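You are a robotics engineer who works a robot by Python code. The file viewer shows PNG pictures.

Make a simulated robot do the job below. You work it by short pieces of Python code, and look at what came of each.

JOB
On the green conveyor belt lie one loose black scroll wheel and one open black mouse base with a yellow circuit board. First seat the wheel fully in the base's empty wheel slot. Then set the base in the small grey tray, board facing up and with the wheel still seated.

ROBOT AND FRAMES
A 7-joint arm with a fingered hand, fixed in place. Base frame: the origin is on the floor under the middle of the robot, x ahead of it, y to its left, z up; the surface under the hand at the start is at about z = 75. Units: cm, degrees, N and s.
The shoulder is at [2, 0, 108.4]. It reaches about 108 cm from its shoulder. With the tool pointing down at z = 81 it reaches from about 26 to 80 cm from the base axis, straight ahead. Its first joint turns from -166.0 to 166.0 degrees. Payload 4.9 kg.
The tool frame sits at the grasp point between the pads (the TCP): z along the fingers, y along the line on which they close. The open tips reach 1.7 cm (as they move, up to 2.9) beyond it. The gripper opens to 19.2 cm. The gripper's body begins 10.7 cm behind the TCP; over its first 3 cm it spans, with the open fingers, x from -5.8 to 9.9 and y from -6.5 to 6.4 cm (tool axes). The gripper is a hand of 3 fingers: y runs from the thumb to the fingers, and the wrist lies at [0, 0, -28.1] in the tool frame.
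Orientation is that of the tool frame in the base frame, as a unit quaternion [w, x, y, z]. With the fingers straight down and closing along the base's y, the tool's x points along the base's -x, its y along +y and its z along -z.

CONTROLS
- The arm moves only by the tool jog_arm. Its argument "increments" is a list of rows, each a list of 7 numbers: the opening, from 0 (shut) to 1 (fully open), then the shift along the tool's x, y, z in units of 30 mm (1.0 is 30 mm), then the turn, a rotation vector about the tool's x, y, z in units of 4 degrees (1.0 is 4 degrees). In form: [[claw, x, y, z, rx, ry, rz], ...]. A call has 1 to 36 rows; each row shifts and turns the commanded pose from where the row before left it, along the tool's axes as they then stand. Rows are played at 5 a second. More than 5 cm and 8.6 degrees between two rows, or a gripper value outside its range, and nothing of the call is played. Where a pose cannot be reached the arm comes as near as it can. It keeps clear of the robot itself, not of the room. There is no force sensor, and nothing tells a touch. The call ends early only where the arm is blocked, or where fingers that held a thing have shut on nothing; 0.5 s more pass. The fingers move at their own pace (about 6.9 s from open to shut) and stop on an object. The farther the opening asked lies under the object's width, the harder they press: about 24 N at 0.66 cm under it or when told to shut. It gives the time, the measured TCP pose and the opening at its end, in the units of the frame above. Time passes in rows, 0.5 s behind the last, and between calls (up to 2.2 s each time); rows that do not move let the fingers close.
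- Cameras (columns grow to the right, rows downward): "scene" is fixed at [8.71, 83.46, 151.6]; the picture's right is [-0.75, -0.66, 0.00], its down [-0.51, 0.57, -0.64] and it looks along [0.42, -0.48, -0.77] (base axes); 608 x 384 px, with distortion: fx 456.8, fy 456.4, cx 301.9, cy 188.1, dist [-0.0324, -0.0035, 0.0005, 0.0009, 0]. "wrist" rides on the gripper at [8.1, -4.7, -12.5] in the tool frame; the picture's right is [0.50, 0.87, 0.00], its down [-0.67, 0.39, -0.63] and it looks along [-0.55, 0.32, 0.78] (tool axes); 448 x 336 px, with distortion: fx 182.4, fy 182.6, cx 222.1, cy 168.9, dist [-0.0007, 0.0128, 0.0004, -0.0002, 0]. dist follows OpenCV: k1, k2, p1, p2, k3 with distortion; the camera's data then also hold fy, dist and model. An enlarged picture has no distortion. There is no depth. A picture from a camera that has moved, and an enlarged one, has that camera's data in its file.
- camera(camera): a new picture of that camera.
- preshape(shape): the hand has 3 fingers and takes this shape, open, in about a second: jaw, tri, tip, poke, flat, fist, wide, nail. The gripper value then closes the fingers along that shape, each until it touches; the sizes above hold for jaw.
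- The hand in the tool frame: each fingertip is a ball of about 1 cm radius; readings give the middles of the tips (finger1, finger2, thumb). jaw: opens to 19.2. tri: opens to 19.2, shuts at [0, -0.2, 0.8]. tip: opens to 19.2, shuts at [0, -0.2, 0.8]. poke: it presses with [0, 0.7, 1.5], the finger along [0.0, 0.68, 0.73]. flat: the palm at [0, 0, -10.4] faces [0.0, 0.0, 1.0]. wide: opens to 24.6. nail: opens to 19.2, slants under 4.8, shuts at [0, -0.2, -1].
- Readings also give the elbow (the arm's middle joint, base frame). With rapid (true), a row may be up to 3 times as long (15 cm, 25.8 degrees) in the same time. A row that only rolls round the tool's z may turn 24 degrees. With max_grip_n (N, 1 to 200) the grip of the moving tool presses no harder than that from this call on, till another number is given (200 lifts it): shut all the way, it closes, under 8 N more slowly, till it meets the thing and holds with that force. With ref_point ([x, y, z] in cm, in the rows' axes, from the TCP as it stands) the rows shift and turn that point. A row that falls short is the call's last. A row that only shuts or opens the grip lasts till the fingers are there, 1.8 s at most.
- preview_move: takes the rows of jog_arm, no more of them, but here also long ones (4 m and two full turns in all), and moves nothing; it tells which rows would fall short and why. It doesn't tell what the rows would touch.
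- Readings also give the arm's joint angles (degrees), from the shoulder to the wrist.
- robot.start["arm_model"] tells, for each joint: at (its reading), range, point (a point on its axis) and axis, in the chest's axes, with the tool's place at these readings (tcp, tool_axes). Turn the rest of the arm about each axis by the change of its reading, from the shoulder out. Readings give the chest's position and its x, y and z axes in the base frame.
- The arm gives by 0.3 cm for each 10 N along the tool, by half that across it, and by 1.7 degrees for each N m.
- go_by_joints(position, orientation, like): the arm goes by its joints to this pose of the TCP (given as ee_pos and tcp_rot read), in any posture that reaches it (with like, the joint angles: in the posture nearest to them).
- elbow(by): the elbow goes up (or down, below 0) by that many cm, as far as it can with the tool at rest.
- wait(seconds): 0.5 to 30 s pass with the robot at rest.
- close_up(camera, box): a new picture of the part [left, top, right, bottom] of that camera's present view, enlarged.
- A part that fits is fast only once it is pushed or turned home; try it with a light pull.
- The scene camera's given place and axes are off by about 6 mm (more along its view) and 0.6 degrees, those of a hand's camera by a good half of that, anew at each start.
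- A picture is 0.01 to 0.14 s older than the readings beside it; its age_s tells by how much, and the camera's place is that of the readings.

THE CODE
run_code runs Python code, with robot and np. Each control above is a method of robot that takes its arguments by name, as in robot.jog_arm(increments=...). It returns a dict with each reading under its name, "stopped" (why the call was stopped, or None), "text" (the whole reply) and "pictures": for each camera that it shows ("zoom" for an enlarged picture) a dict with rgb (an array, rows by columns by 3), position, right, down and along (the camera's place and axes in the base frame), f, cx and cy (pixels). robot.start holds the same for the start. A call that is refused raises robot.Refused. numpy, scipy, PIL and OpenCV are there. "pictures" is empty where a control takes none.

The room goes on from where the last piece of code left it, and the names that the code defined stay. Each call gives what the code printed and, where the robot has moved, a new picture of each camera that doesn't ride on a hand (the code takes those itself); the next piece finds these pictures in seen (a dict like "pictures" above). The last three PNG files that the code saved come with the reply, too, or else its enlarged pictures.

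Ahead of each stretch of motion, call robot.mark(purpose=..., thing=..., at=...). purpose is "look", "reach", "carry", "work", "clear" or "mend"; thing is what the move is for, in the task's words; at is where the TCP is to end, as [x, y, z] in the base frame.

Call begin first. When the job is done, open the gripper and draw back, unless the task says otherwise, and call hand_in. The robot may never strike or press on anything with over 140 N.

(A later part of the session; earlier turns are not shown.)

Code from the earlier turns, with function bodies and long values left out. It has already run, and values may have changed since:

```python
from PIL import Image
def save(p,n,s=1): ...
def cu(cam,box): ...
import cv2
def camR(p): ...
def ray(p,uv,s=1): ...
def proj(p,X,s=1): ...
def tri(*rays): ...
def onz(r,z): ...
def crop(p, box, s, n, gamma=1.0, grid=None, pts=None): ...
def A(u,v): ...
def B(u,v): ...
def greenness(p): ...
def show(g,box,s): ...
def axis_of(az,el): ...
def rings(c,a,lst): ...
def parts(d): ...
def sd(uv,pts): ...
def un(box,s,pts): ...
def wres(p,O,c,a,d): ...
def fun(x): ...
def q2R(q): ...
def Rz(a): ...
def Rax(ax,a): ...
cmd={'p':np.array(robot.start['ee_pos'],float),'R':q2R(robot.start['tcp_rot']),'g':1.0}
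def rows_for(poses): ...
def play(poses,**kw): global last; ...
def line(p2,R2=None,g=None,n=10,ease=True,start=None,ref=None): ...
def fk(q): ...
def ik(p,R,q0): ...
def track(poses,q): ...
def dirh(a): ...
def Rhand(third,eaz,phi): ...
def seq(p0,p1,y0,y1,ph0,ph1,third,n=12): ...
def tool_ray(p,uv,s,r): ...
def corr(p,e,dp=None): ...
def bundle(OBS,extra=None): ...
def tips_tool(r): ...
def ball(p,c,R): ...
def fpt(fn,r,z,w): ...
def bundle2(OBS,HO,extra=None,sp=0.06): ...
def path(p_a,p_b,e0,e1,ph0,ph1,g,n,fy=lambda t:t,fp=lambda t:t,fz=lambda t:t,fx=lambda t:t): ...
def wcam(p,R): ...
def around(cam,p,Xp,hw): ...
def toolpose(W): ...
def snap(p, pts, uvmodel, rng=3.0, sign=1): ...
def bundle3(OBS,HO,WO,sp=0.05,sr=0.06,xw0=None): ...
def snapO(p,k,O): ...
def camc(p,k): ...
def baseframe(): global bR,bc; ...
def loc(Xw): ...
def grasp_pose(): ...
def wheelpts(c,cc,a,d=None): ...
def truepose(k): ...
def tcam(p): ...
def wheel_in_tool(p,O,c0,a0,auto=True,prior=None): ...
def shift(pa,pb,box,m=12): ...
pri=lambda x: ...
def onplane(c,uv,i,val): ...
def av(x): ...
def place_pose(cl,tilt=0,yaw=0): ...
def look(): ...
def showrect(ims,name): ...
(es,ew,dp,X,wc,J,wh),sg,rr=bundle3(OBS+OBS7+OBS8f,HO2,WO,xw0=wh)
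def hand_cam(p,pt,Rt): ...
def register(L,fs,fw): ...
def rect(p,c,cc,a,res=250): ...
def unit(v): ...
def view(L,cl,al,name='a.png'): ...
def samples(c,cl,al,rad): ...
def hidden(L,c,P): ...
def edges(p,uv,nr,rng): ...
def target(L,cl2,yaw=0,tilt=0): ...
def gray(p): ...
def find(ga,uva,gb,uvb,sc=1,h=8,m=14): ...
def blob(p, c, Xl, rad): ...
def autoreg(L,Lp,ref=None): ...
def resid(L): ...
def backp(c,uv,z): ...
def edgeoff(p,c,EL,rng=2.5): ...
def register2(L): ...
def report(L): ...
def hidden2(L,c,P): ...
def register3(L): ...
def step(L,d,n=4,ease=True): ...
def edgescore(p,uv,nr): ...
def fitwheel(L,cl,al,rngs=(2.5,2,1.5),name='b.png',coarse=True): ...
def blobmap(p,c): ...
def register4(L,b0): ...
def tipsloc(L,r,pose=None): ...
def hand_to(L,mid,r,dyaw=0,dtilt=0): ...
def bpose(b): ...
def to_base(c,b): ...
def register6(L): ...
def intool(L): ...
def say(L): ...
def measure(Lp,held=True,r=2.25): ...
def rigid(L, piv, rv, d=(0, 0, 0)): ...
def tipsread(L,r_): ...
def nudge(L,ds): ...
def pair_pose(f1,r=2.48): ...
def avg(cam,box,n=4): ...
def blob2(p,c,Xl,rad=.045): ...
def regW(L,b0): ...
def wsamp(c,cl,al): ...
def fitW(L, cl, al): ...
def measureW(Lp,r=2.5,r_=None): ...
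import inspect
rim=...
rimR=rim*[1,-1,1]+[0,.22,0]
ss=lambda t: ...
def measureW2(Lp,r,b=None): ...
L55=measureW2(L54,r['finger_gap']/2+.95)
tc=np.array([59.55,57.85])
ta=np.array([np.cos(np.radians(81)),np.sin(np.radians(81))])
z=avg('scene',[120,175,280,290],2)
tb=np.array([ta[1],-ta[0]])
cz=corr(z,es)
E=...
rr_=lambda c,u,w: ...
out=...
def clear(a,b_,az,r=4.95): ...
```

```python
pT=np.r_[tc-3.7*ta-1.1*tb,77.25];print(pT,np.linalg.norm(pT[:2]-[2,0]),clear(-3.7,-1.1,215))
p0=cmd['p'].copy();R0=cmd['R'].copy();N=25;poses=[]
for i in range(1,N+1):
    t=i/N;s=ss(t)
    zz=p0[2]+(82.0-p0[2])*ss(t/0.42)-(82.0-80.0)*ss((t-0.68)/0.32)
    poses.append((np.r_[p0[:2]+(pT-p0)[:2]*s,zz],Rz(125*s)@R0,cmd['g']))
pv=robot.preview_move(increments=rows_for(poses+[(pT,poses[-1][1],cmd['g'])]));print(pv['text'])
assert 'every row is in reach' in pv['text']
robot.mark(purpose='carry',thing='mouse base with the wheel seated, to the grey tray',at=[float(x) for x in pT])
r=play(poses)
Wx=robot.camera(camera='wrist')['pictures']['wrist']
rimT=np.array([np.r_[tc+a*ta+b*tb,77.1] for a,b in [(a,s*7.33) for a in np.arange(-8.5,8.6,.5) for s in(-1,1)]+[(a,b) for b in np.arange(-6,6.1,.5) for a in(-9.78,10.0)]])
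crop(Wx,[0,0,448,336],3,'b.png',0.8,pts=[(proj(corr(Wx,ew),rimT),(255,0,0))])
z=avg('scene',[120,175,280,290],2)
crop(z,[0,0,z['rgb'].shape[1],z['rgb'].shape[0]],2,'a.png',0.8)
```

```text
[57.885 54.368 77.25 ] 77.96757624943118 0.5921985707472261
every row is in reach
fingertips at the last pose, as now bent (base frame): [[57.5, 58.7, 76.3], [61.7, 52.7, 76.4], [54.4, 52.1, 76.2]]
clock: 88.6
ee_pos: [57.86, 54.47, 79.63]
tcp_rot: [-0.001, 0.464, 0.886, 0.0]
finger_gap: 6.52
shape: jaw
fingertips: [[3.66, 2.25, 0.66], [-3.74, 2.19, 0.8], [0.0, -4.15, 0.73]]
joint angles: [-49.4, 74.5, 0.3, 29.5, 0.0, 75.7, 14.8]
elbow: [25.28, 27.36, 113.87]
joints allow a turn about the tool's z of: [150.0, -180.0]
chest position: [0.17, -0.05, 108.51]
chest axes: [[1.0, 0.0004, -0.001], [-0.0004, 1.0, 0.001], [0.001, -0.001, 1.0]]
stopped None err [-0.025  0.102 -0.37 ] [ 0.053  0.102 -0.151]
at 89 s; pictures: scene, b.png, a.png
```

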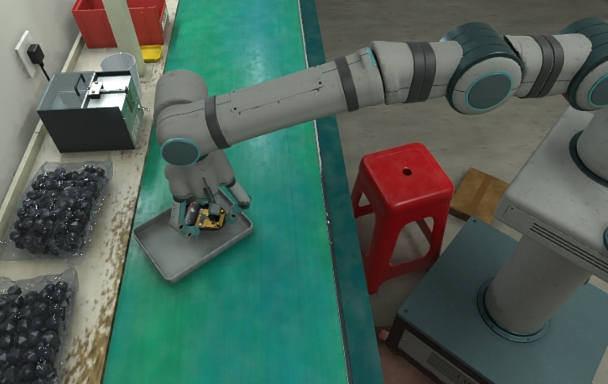

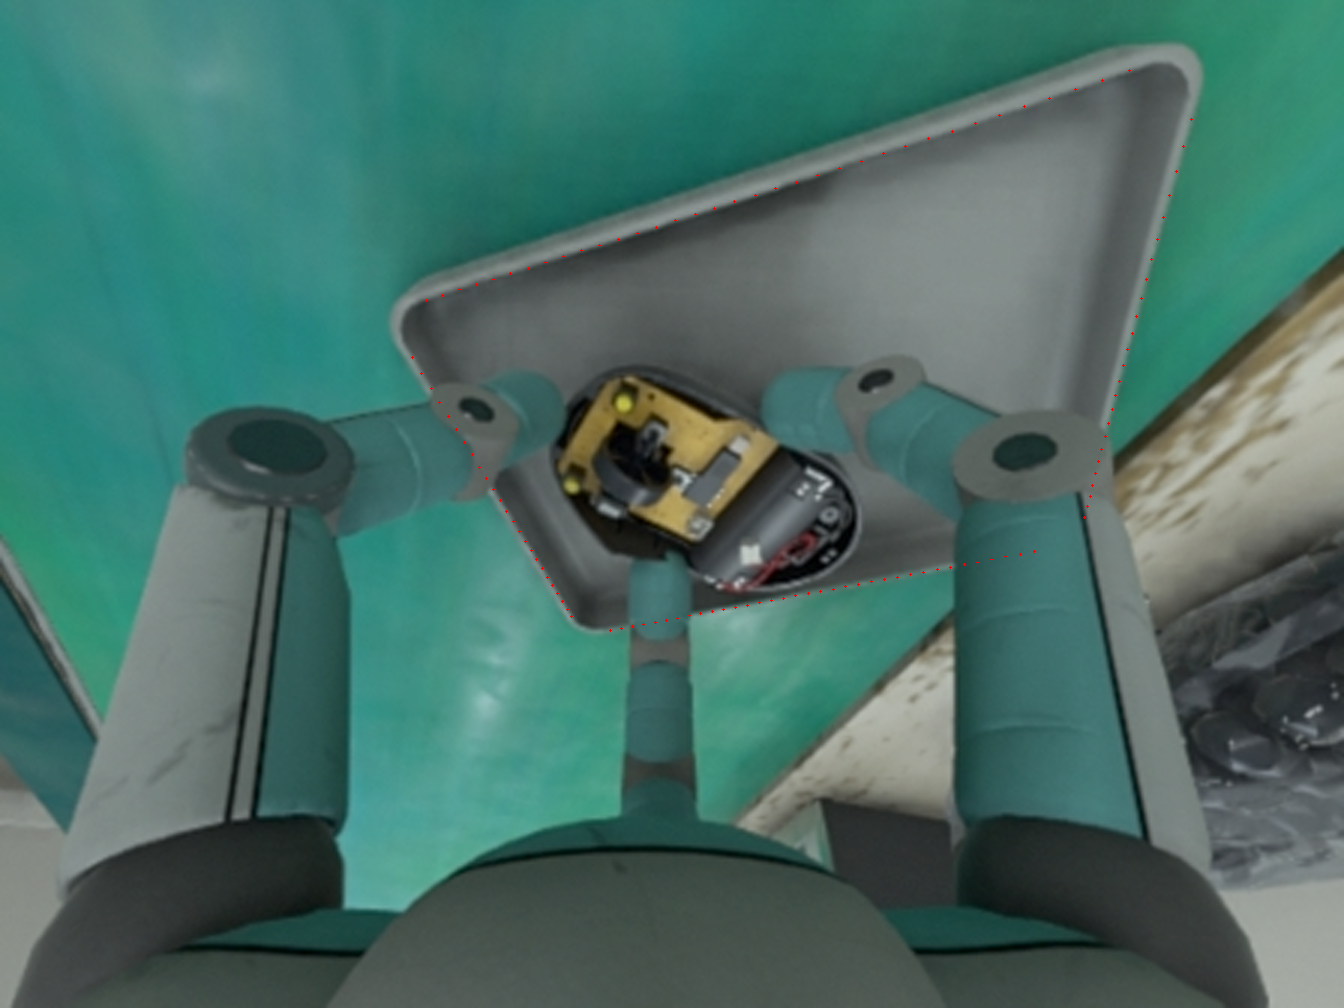

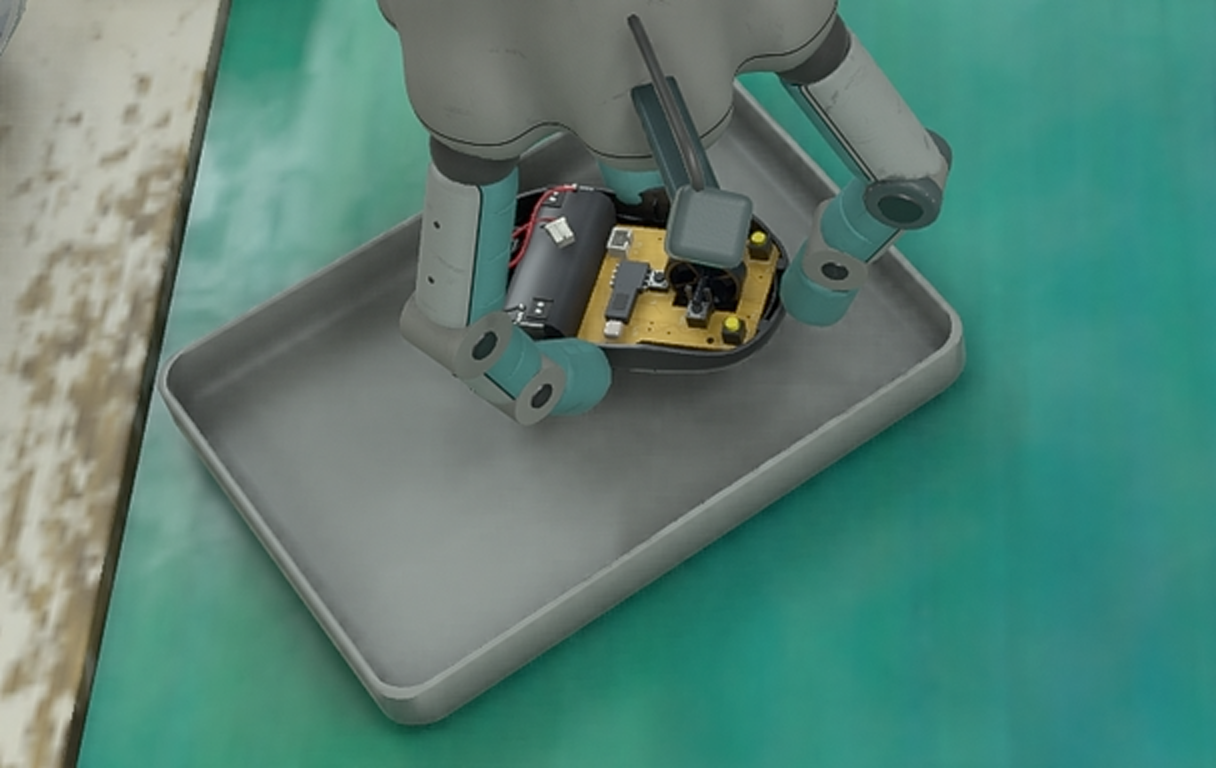

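```python
print(toolpose(Wx)[0])
zA=avg('wrist',[170,110,298,206],3)
p0=cmd['p'].copy();p1=np.r_[p0[:2],77.45]
r=play([(p0+(p1-p0)*s,cmd['R'],cmd['g']) for s in(.1,.3,.52,.7,.83,.92,.97,1)])
zB=avg('wrist',[170,110,298,206],3)
def flow(A,B):
    a=cv2.cvtColor(A['rgb'].astype(np.uint8),cv2.COLOR_RGB2GRAY);b=cv2.cvtColor(B['rgb'].astype(np.uint8),cv2.COLOR_RGB2GRAY)
    m=np.zeros_like(a);cv2.ellipse(m,(228,178),(165,85),28,0,360,255,-1)
    P=cv2.goodFeaturesToTrack(a,14,0.05,25,mask=m);Q,st,_=cv2.calcOpticalFlowPyrLK(a,b,P,None,winSize=(15,15))
    for p,q in sorted(zip(P[:,0].tolist(),(Q-P)[:,0].round(2).tolist())):print(p,np.round(q,2))
flow(zA,zB)
Wx=robot.camera(camera='wrist')['pictures']['wrist'];print(toolpose(Wx)[0])
crop(Wx,[100,60,348,246],5,'b.png',0.8)
z=avg('scene',[170,188,266,248],2)
crop(z,[0,0,z['rgb'].shape[1],z['rgb'].shape[0]],2,'a.png',0.8)
```

```text
[57.68  54.422 79.69 ]
clock: 90.3
ee_pos: [57.73, 54.54, 77.34]
tcp_rot: [-0.001, 0.464, 0.886, 0.0]
finger_gap: 6.56
shape: jaw
fingertips: [[3.66, 2.25, 0.66], [-3.74, 2.24, 0.71], [0.0, -4.15, 0.73]]
joint angles: [-49.4, 76.2, 0.8, 29.1, 0.0, 74.0, 14.9]
elbow: [25.35, 27.45, 113.17]
joints allow a turn about the tool's z of: [150.0, -180.0]
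chest position: [0.17, -0.05, 108.51]
chest axes: [[1.0, 0.0004, -0.001], [-0.0004, 1.0, 0.001], [0.001, -0.001, 1.0]]
stopped None err [-0.155  0.172 -0.11 ] [ 0.053  0.102 -0.151]
[128.0, 210.0] [0.13 0.28]
[180.0, 117.0] [ 0.25 -0.35]
[209.0, 232.0] [0.28 0.98]
[210.0, 169.0] [0.31 0.39]
[226.0, 117.0] [ 0.19 -0.08]
[234.0, 224.0] [0.4  0.83]
[241.0, 191.0] [0.47 0.57]
[268.0, 144.0] [ 0.36 -0.2 ]
[270.0, 250.0] [1.45 1.63]
[292.0, 267.0] [-132.68  123.2 ]
[320.0, 258.0] [-108.69   78.57]
[341.0, 180.0] [ 0.6 -0.3]
[362.0, 265.0] [-143.7   128.47]
[368.0, 214.0] [0.92 0.5 ]
[57.752 54.368 77.34 ]
at 90 s; pictures: scene, b.png, a.png
```

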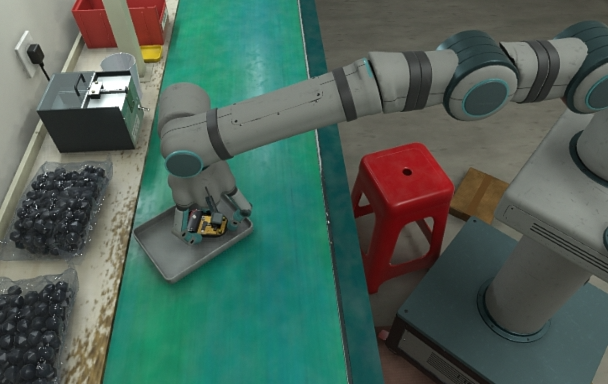

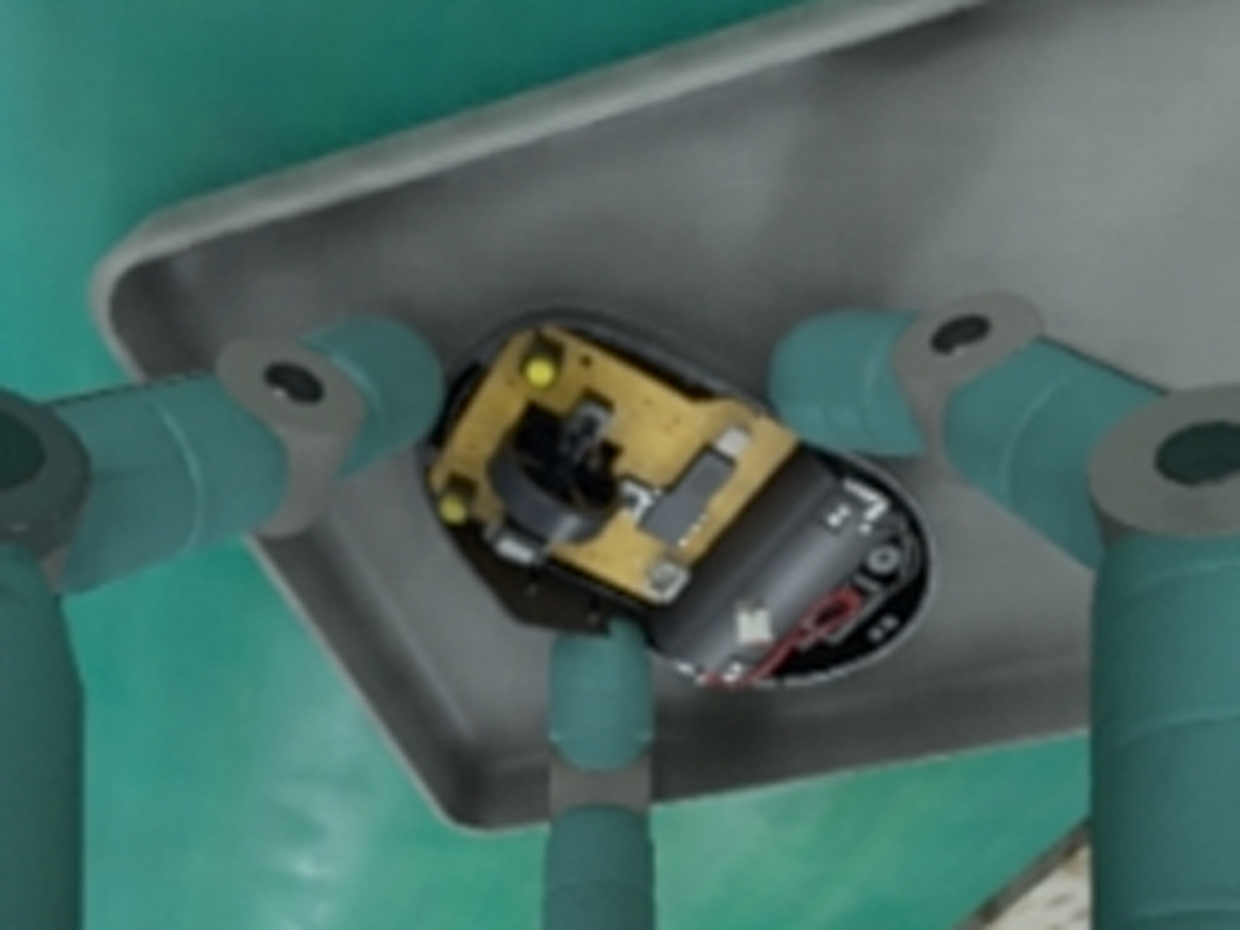

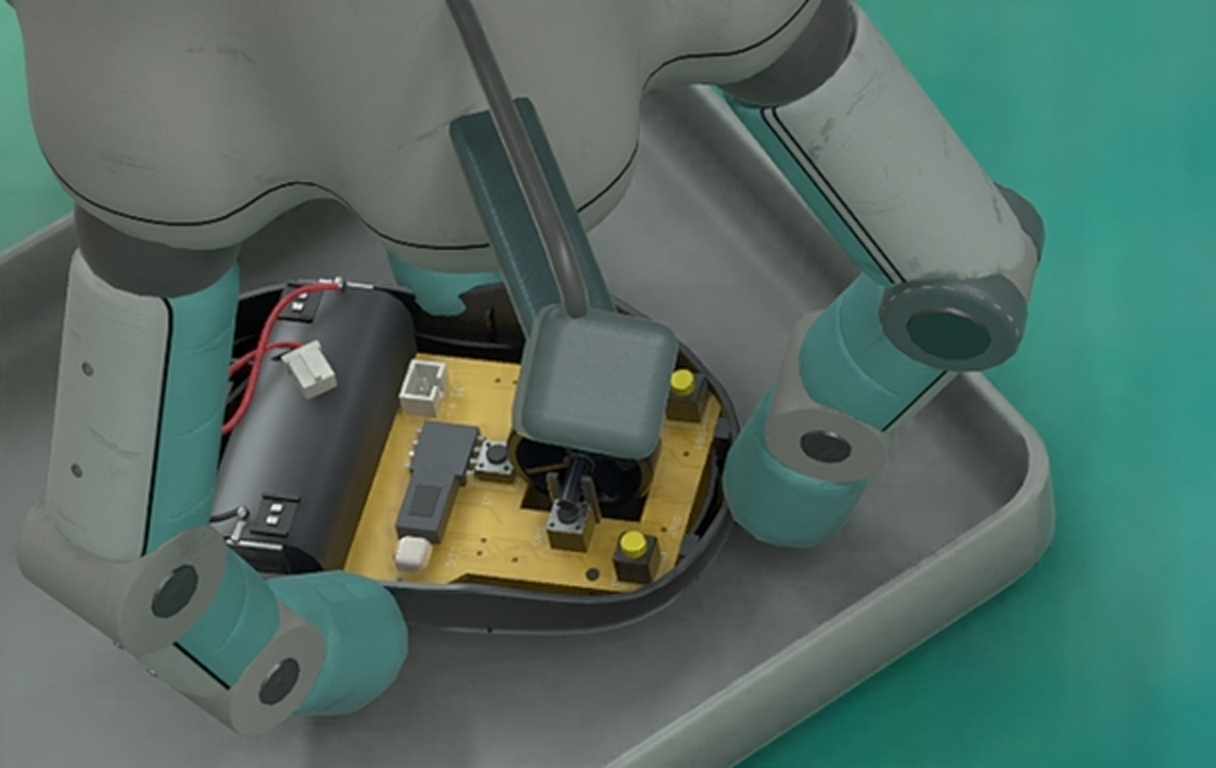

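```python
p0=cmd['p'].copy();pE=np.array([52.0,46.5,92.0])
robot.mark(purpose='clear',thing='mouse base in the grey tray',at=[float(x) for x in pE])
g=8.0/19.2
r=play([(p0+[0,0,dz],cmd['R'],g) for dz in(0.0,0.1,0.2)])
Wx=robot.camera(camera='wrist')['pictures']['wrist'];print(toolpose(Wx)[0])
z3=avg('wrist',[120,75,336,237],2);crop(z3,[0,0,448,336],3,'b.png',0.7)
z=avg('scene',[170,188,266,248],2)
crop(z,[0,0,z['rgb'].shape[1],z['rgb'].shape[0]],2,'a.png',0.8)
```

```text
clock: 92.0
ee_pos: [57.7, 54.41, 77.45]
tcp_rot: [-0.001, 0.464, 0.886, 0.0]
finger_gap: 8.17
shape: jaw
fingertips: [[4.43, 2.5, 0.71], [-4.41, 2.51, 0.68], [-0.04, -5.06, 0.8]]
joint angles: [-49.4, 75.6, 1.0, 29.5, 0.0, 73.9, 14.9]
elbow: [25.26, 27.42, 113.22]
joints allow a turn about the tool's z of: [150.0, -180.0]
chest position: [0.17, -0.05, 108.51]
chest axes: [[1.0, 0.0004, -0.001], [-0.0004, 1.0, 0.001], [0.001, -0.001, 1.0]]
stopped None err [-0.185  0.042 -0.2  ] [ 0.053  0.102 -0.151]
[57.692 54.263 77.574]
at 92 s; pictures: scene, b.png, a.png
```

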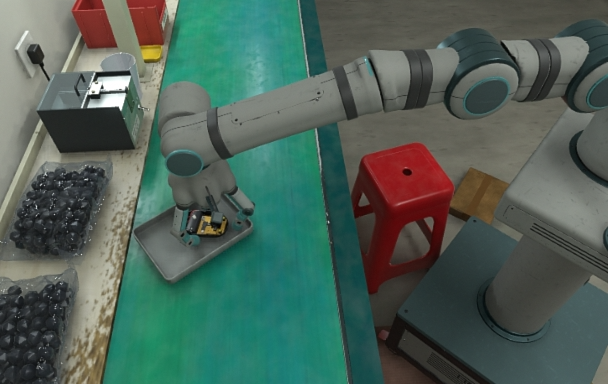

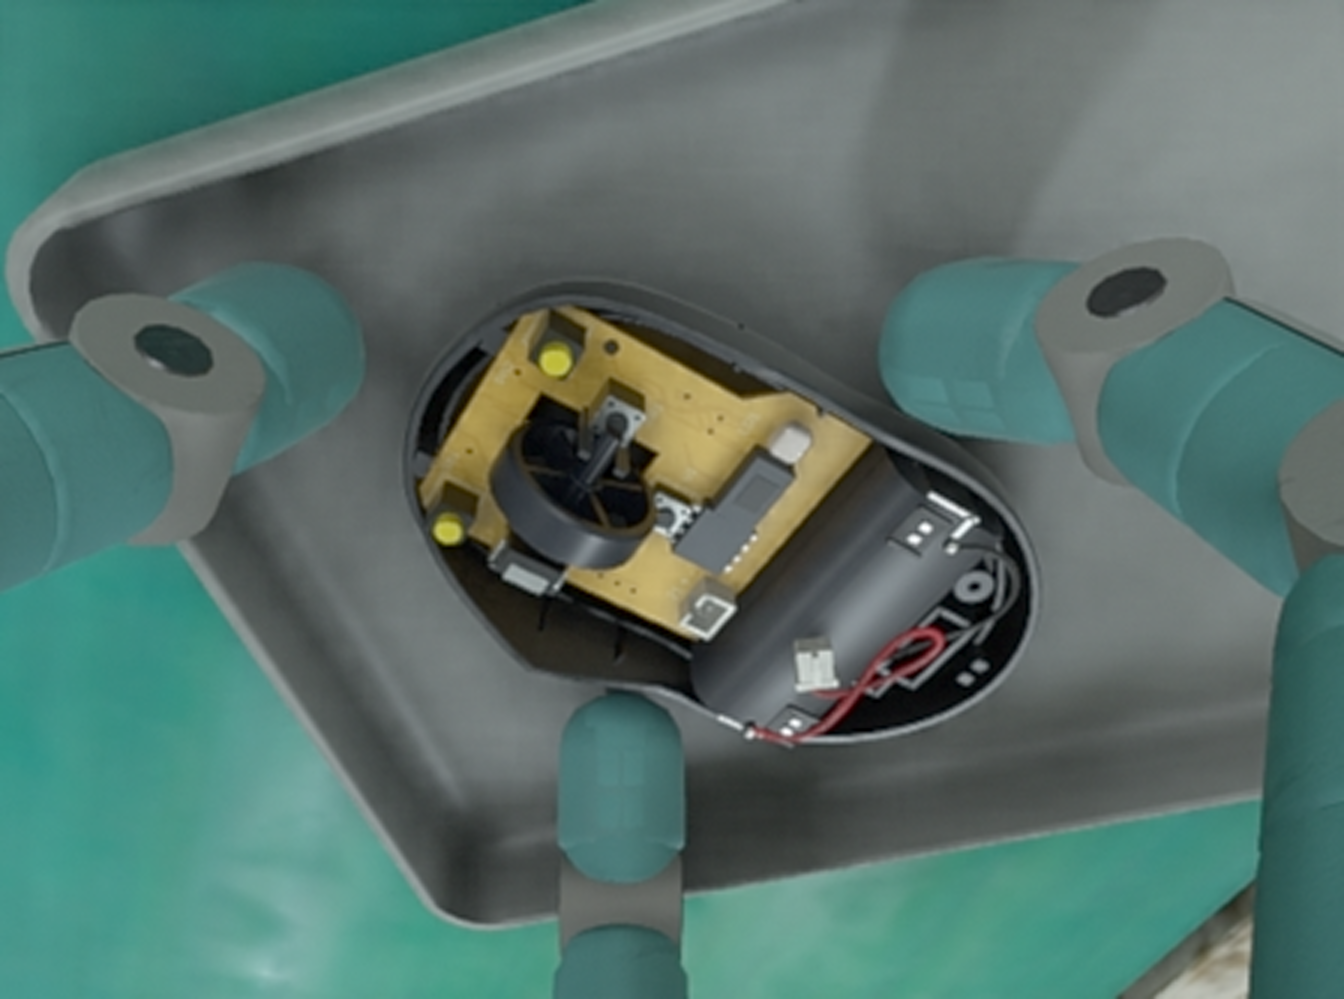

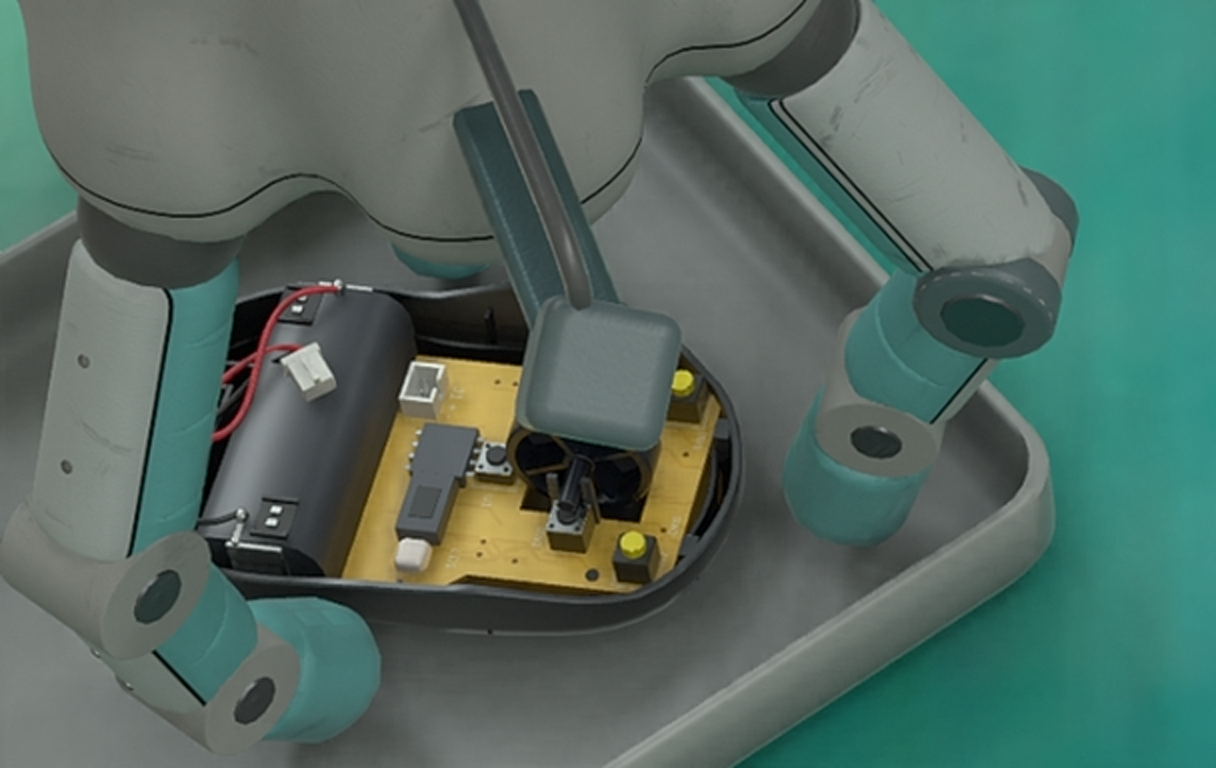

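```python
ob,Rb=bpose(L55['b']);pt,Rt=L55['hand'];o_t=Rt.T@(ob-pt);R_t=Rt.T@Rb
pt,Rt=toolpose(Wx);o2=pt+Rt@o_t-[0,0,0.12];R2=Rt@R_t
d=bR.T@(o2-bc);Rr=bR.T@R2
b=np.array([d[0],d[1],np.degrees(np.arctan2(Rr[1,0],Rr[0,0])),d[2],0,0]);print(b)
L56=measureW2(L55,5.05,b)
u,v=proj(L56['mk'](L56['W']),np.array([0,0.1,.84]))[0].round().astype(int)
q=avg('wrist',[int(u-24),int(v-18),int(u+24),int(v+18)],5);q['rgb']=q['rgb']*1.6;crop(q,[0,0,448,336],3,'b.png',0.6)
```

```text
[ -4.902 -22.827 132.935   0.562   0.      0.   ]
base [ -4.822 -22.858 132.945   0.497   0.086   0.11 ] rms 0.76 15
centre [-0.018  0.167  0.808] yaw,tilt [ 0.696 -1.342] TIP [-0.034  1.511  0.776] med 0.91
tips [[-3.2, -4.26, 0.58], [-3.37, 4.48, 0.58], [4.29, 0.27, 0.61]] hand [57.692 54.263 77.574]
at 92 s; pictures: a.png, b.png
```

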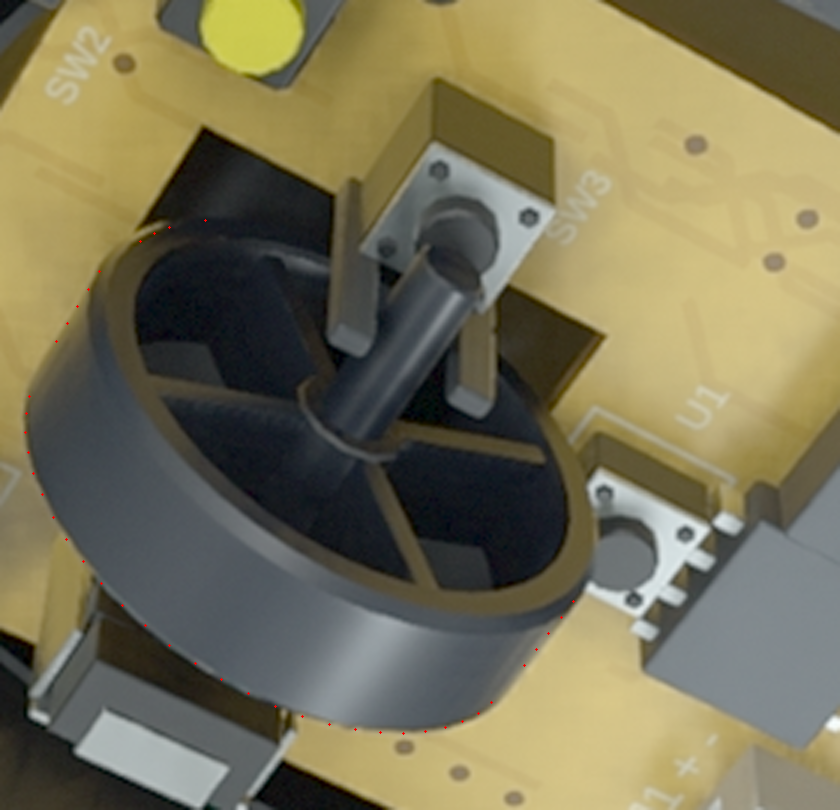

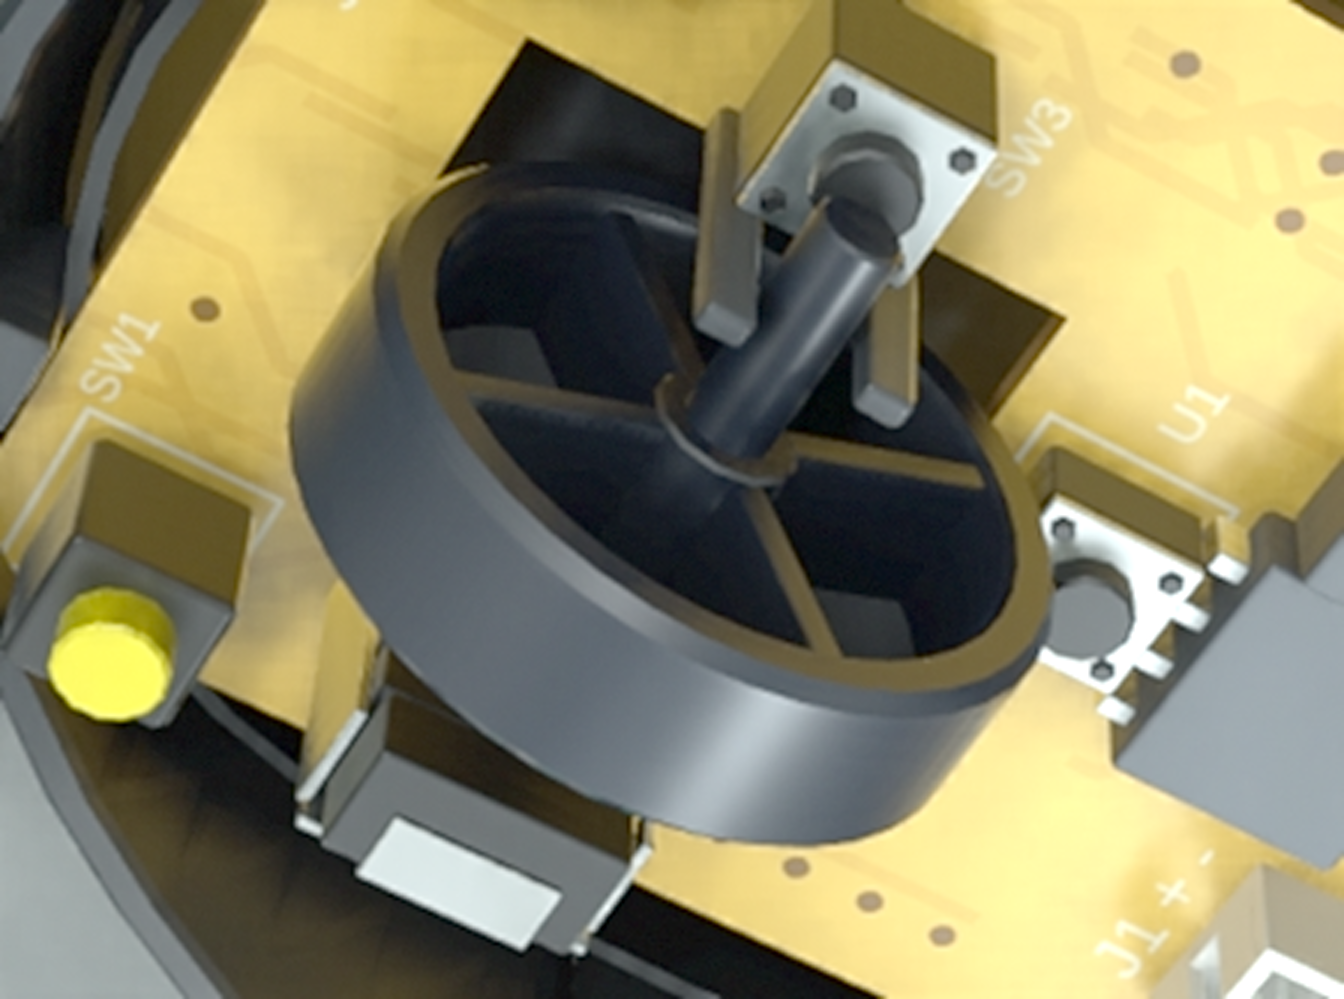

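```python
p0=cmd['p'].copy();N=16;poses=[]
for i in range(1,N+1):
    t=i/N
    zz=p0[2]+(pE[2]-p0[2])*ss(t);s=ss((t-0.4)/0.6)
    poses.append((np.r_[p0[:2]+(pE-p0)[:2]*s,zz],cmd['R'],cmd['g'] if zz<p0[2]+3.0 else 0.72))
pv=robot.preview_move(increments=rows_for(poses));print(pv['text'])
assert 'every row is in reach' in pv['text']
r=play(poses)
z=avg('scene',[120,175,280,290],2)
crop(z,[0,0,z['rgb'].shape[1],z['rgb'].shape[0]],2,'a.png',0.8,pts=[(proj(corr(z,es),rimT),(255,0,0))])
z=avg('scene',[196,211,228,231],5);z['rgb']=z['rgb']*1.4;crop(z,[0,0,608,380],2,'b.png',0.7)
Wx=robot.camera(camera='wrist')['pictures']['wrist'];save(Wx,'w.png',2)
```

```text
every row is in reach
fingertips at the last pose, as now bent (base frame): [[51.4, 51.7, 91.1], [56.5, 44.4, 91.2], [47.8, 43.8, 91.0]]
clock: 95.5
ee_pos: [51.74, 46.63, 91.86]
tcp_rot: [-0.001, 0.464, 0.886, 0.001]
finger_gap: 13.39
shape: jaw
fingertips: [[6.78, 3.88, 0.75], [-6.77, 3.88, 0.71], [0.03, -7.88, 0.86]]
joint angles: [-48.9, 37.6, 11.2, 62.9, 0.0, 68.2, 14.3]
elbow: [19.69, 20.97, 131.62]
joints allow a turn about the tool's z of: [150.0, -180.0]
chest position: [0.17, -0.06, 108.51]
chest axes: [[1.0, 0.0004, -0.001], [-0.0004, 1.0, 0.001], [0.001, -0.001, 1.0]]
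stopped None err [-0.26  0.13 -0.14] [ 0.155  0.049 -0.151]
at 96 s; pictures: scene, a.png, b.png, w.png
```

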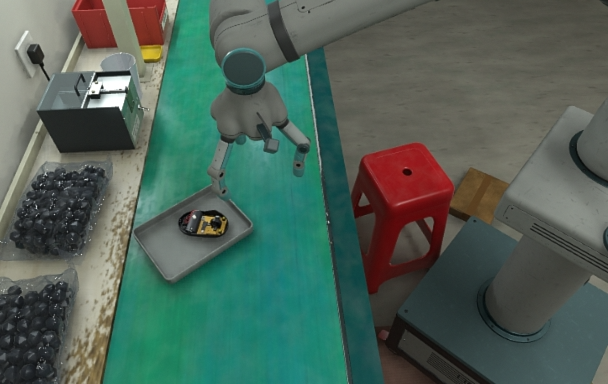

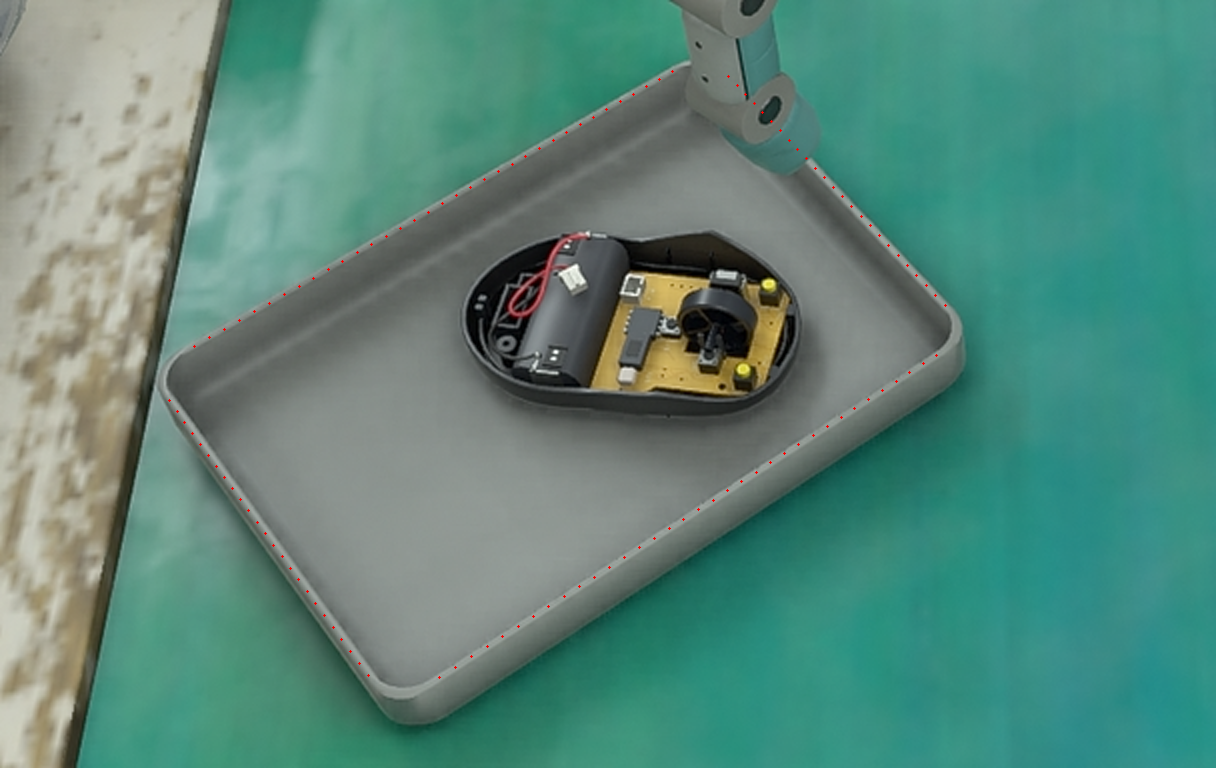

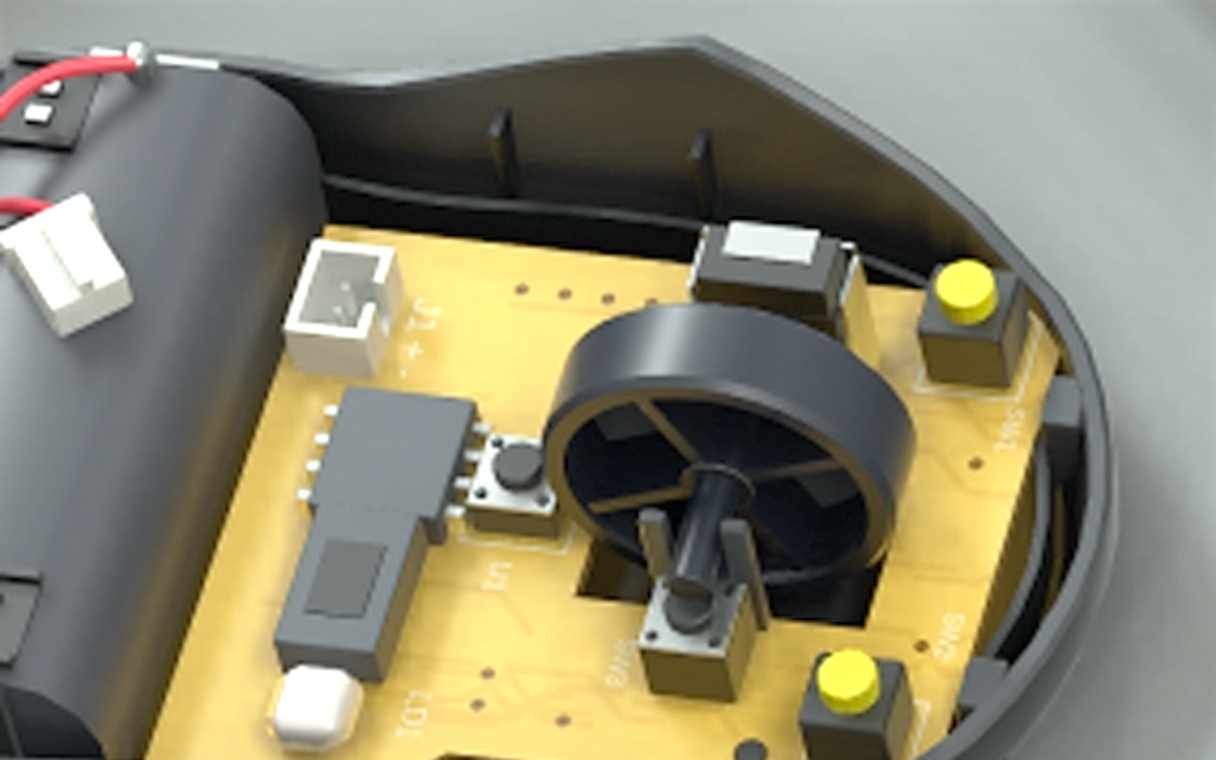

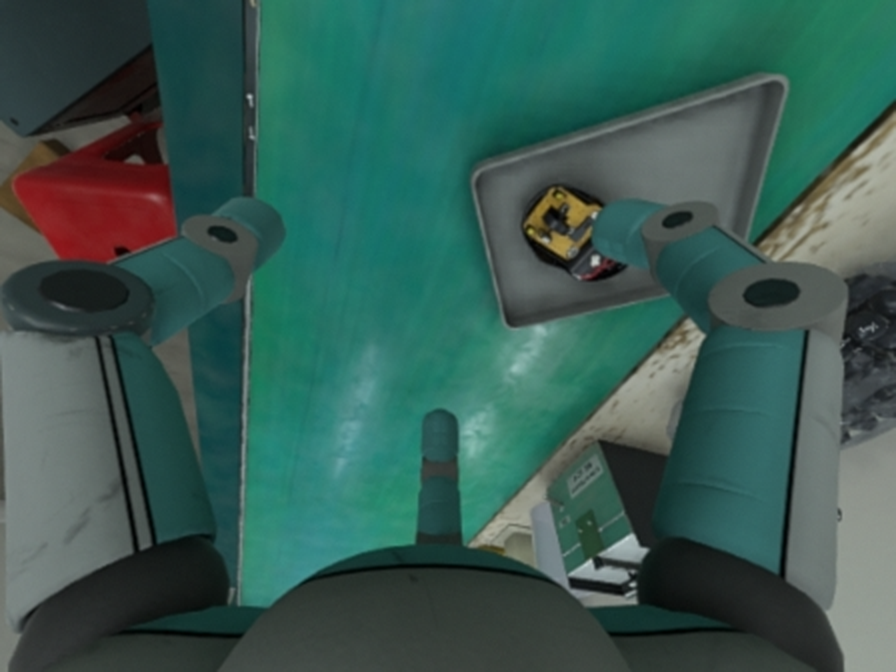

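```python
q=avg('wrist',[261,98,293,122],6);q['rgb']=q['rgb']*1.5;crop(q,[0,0,448,336],2,'b.png',0.65)
A=np.asarray(robot.start['pictures']['scene']['rgb']);B=np.asarray(robot.camera(camera='scene')['pictures']['scene']['rgb'])
Image.fromarray(np.hstack([A,B]).astype(np.uint8)).save('a.png')
```

```text
at 96 s; pictures: b.png, a.png
```

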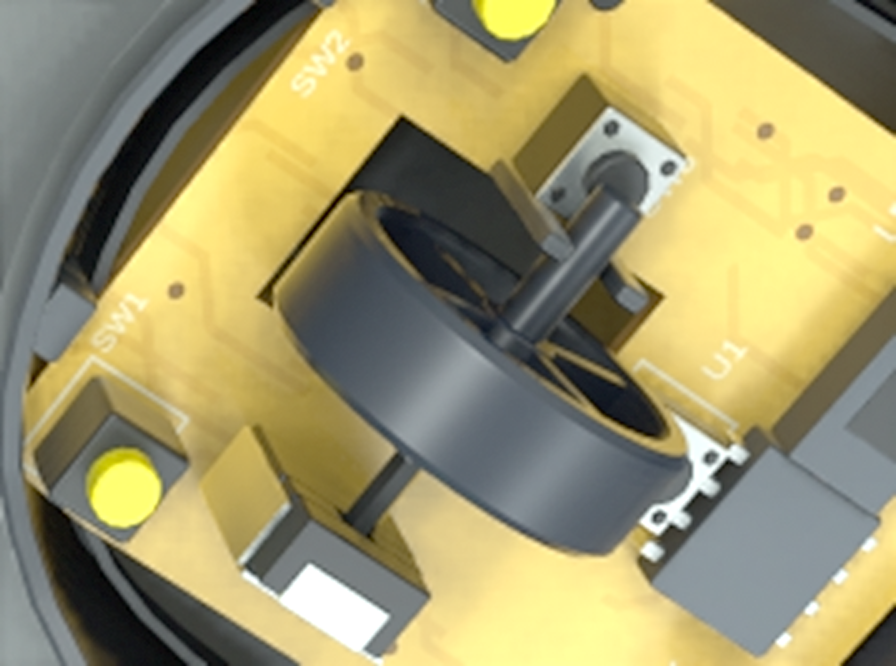

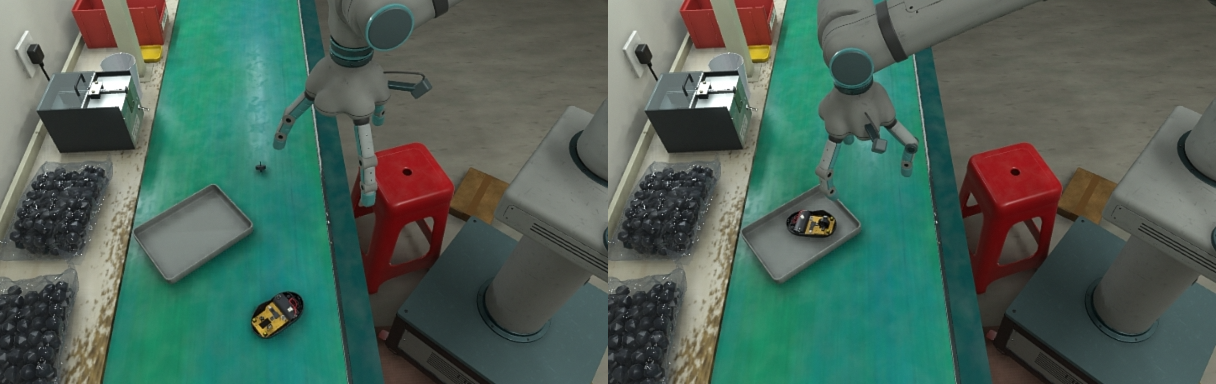

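Request:
hand_in()

```text
Handed in.
```

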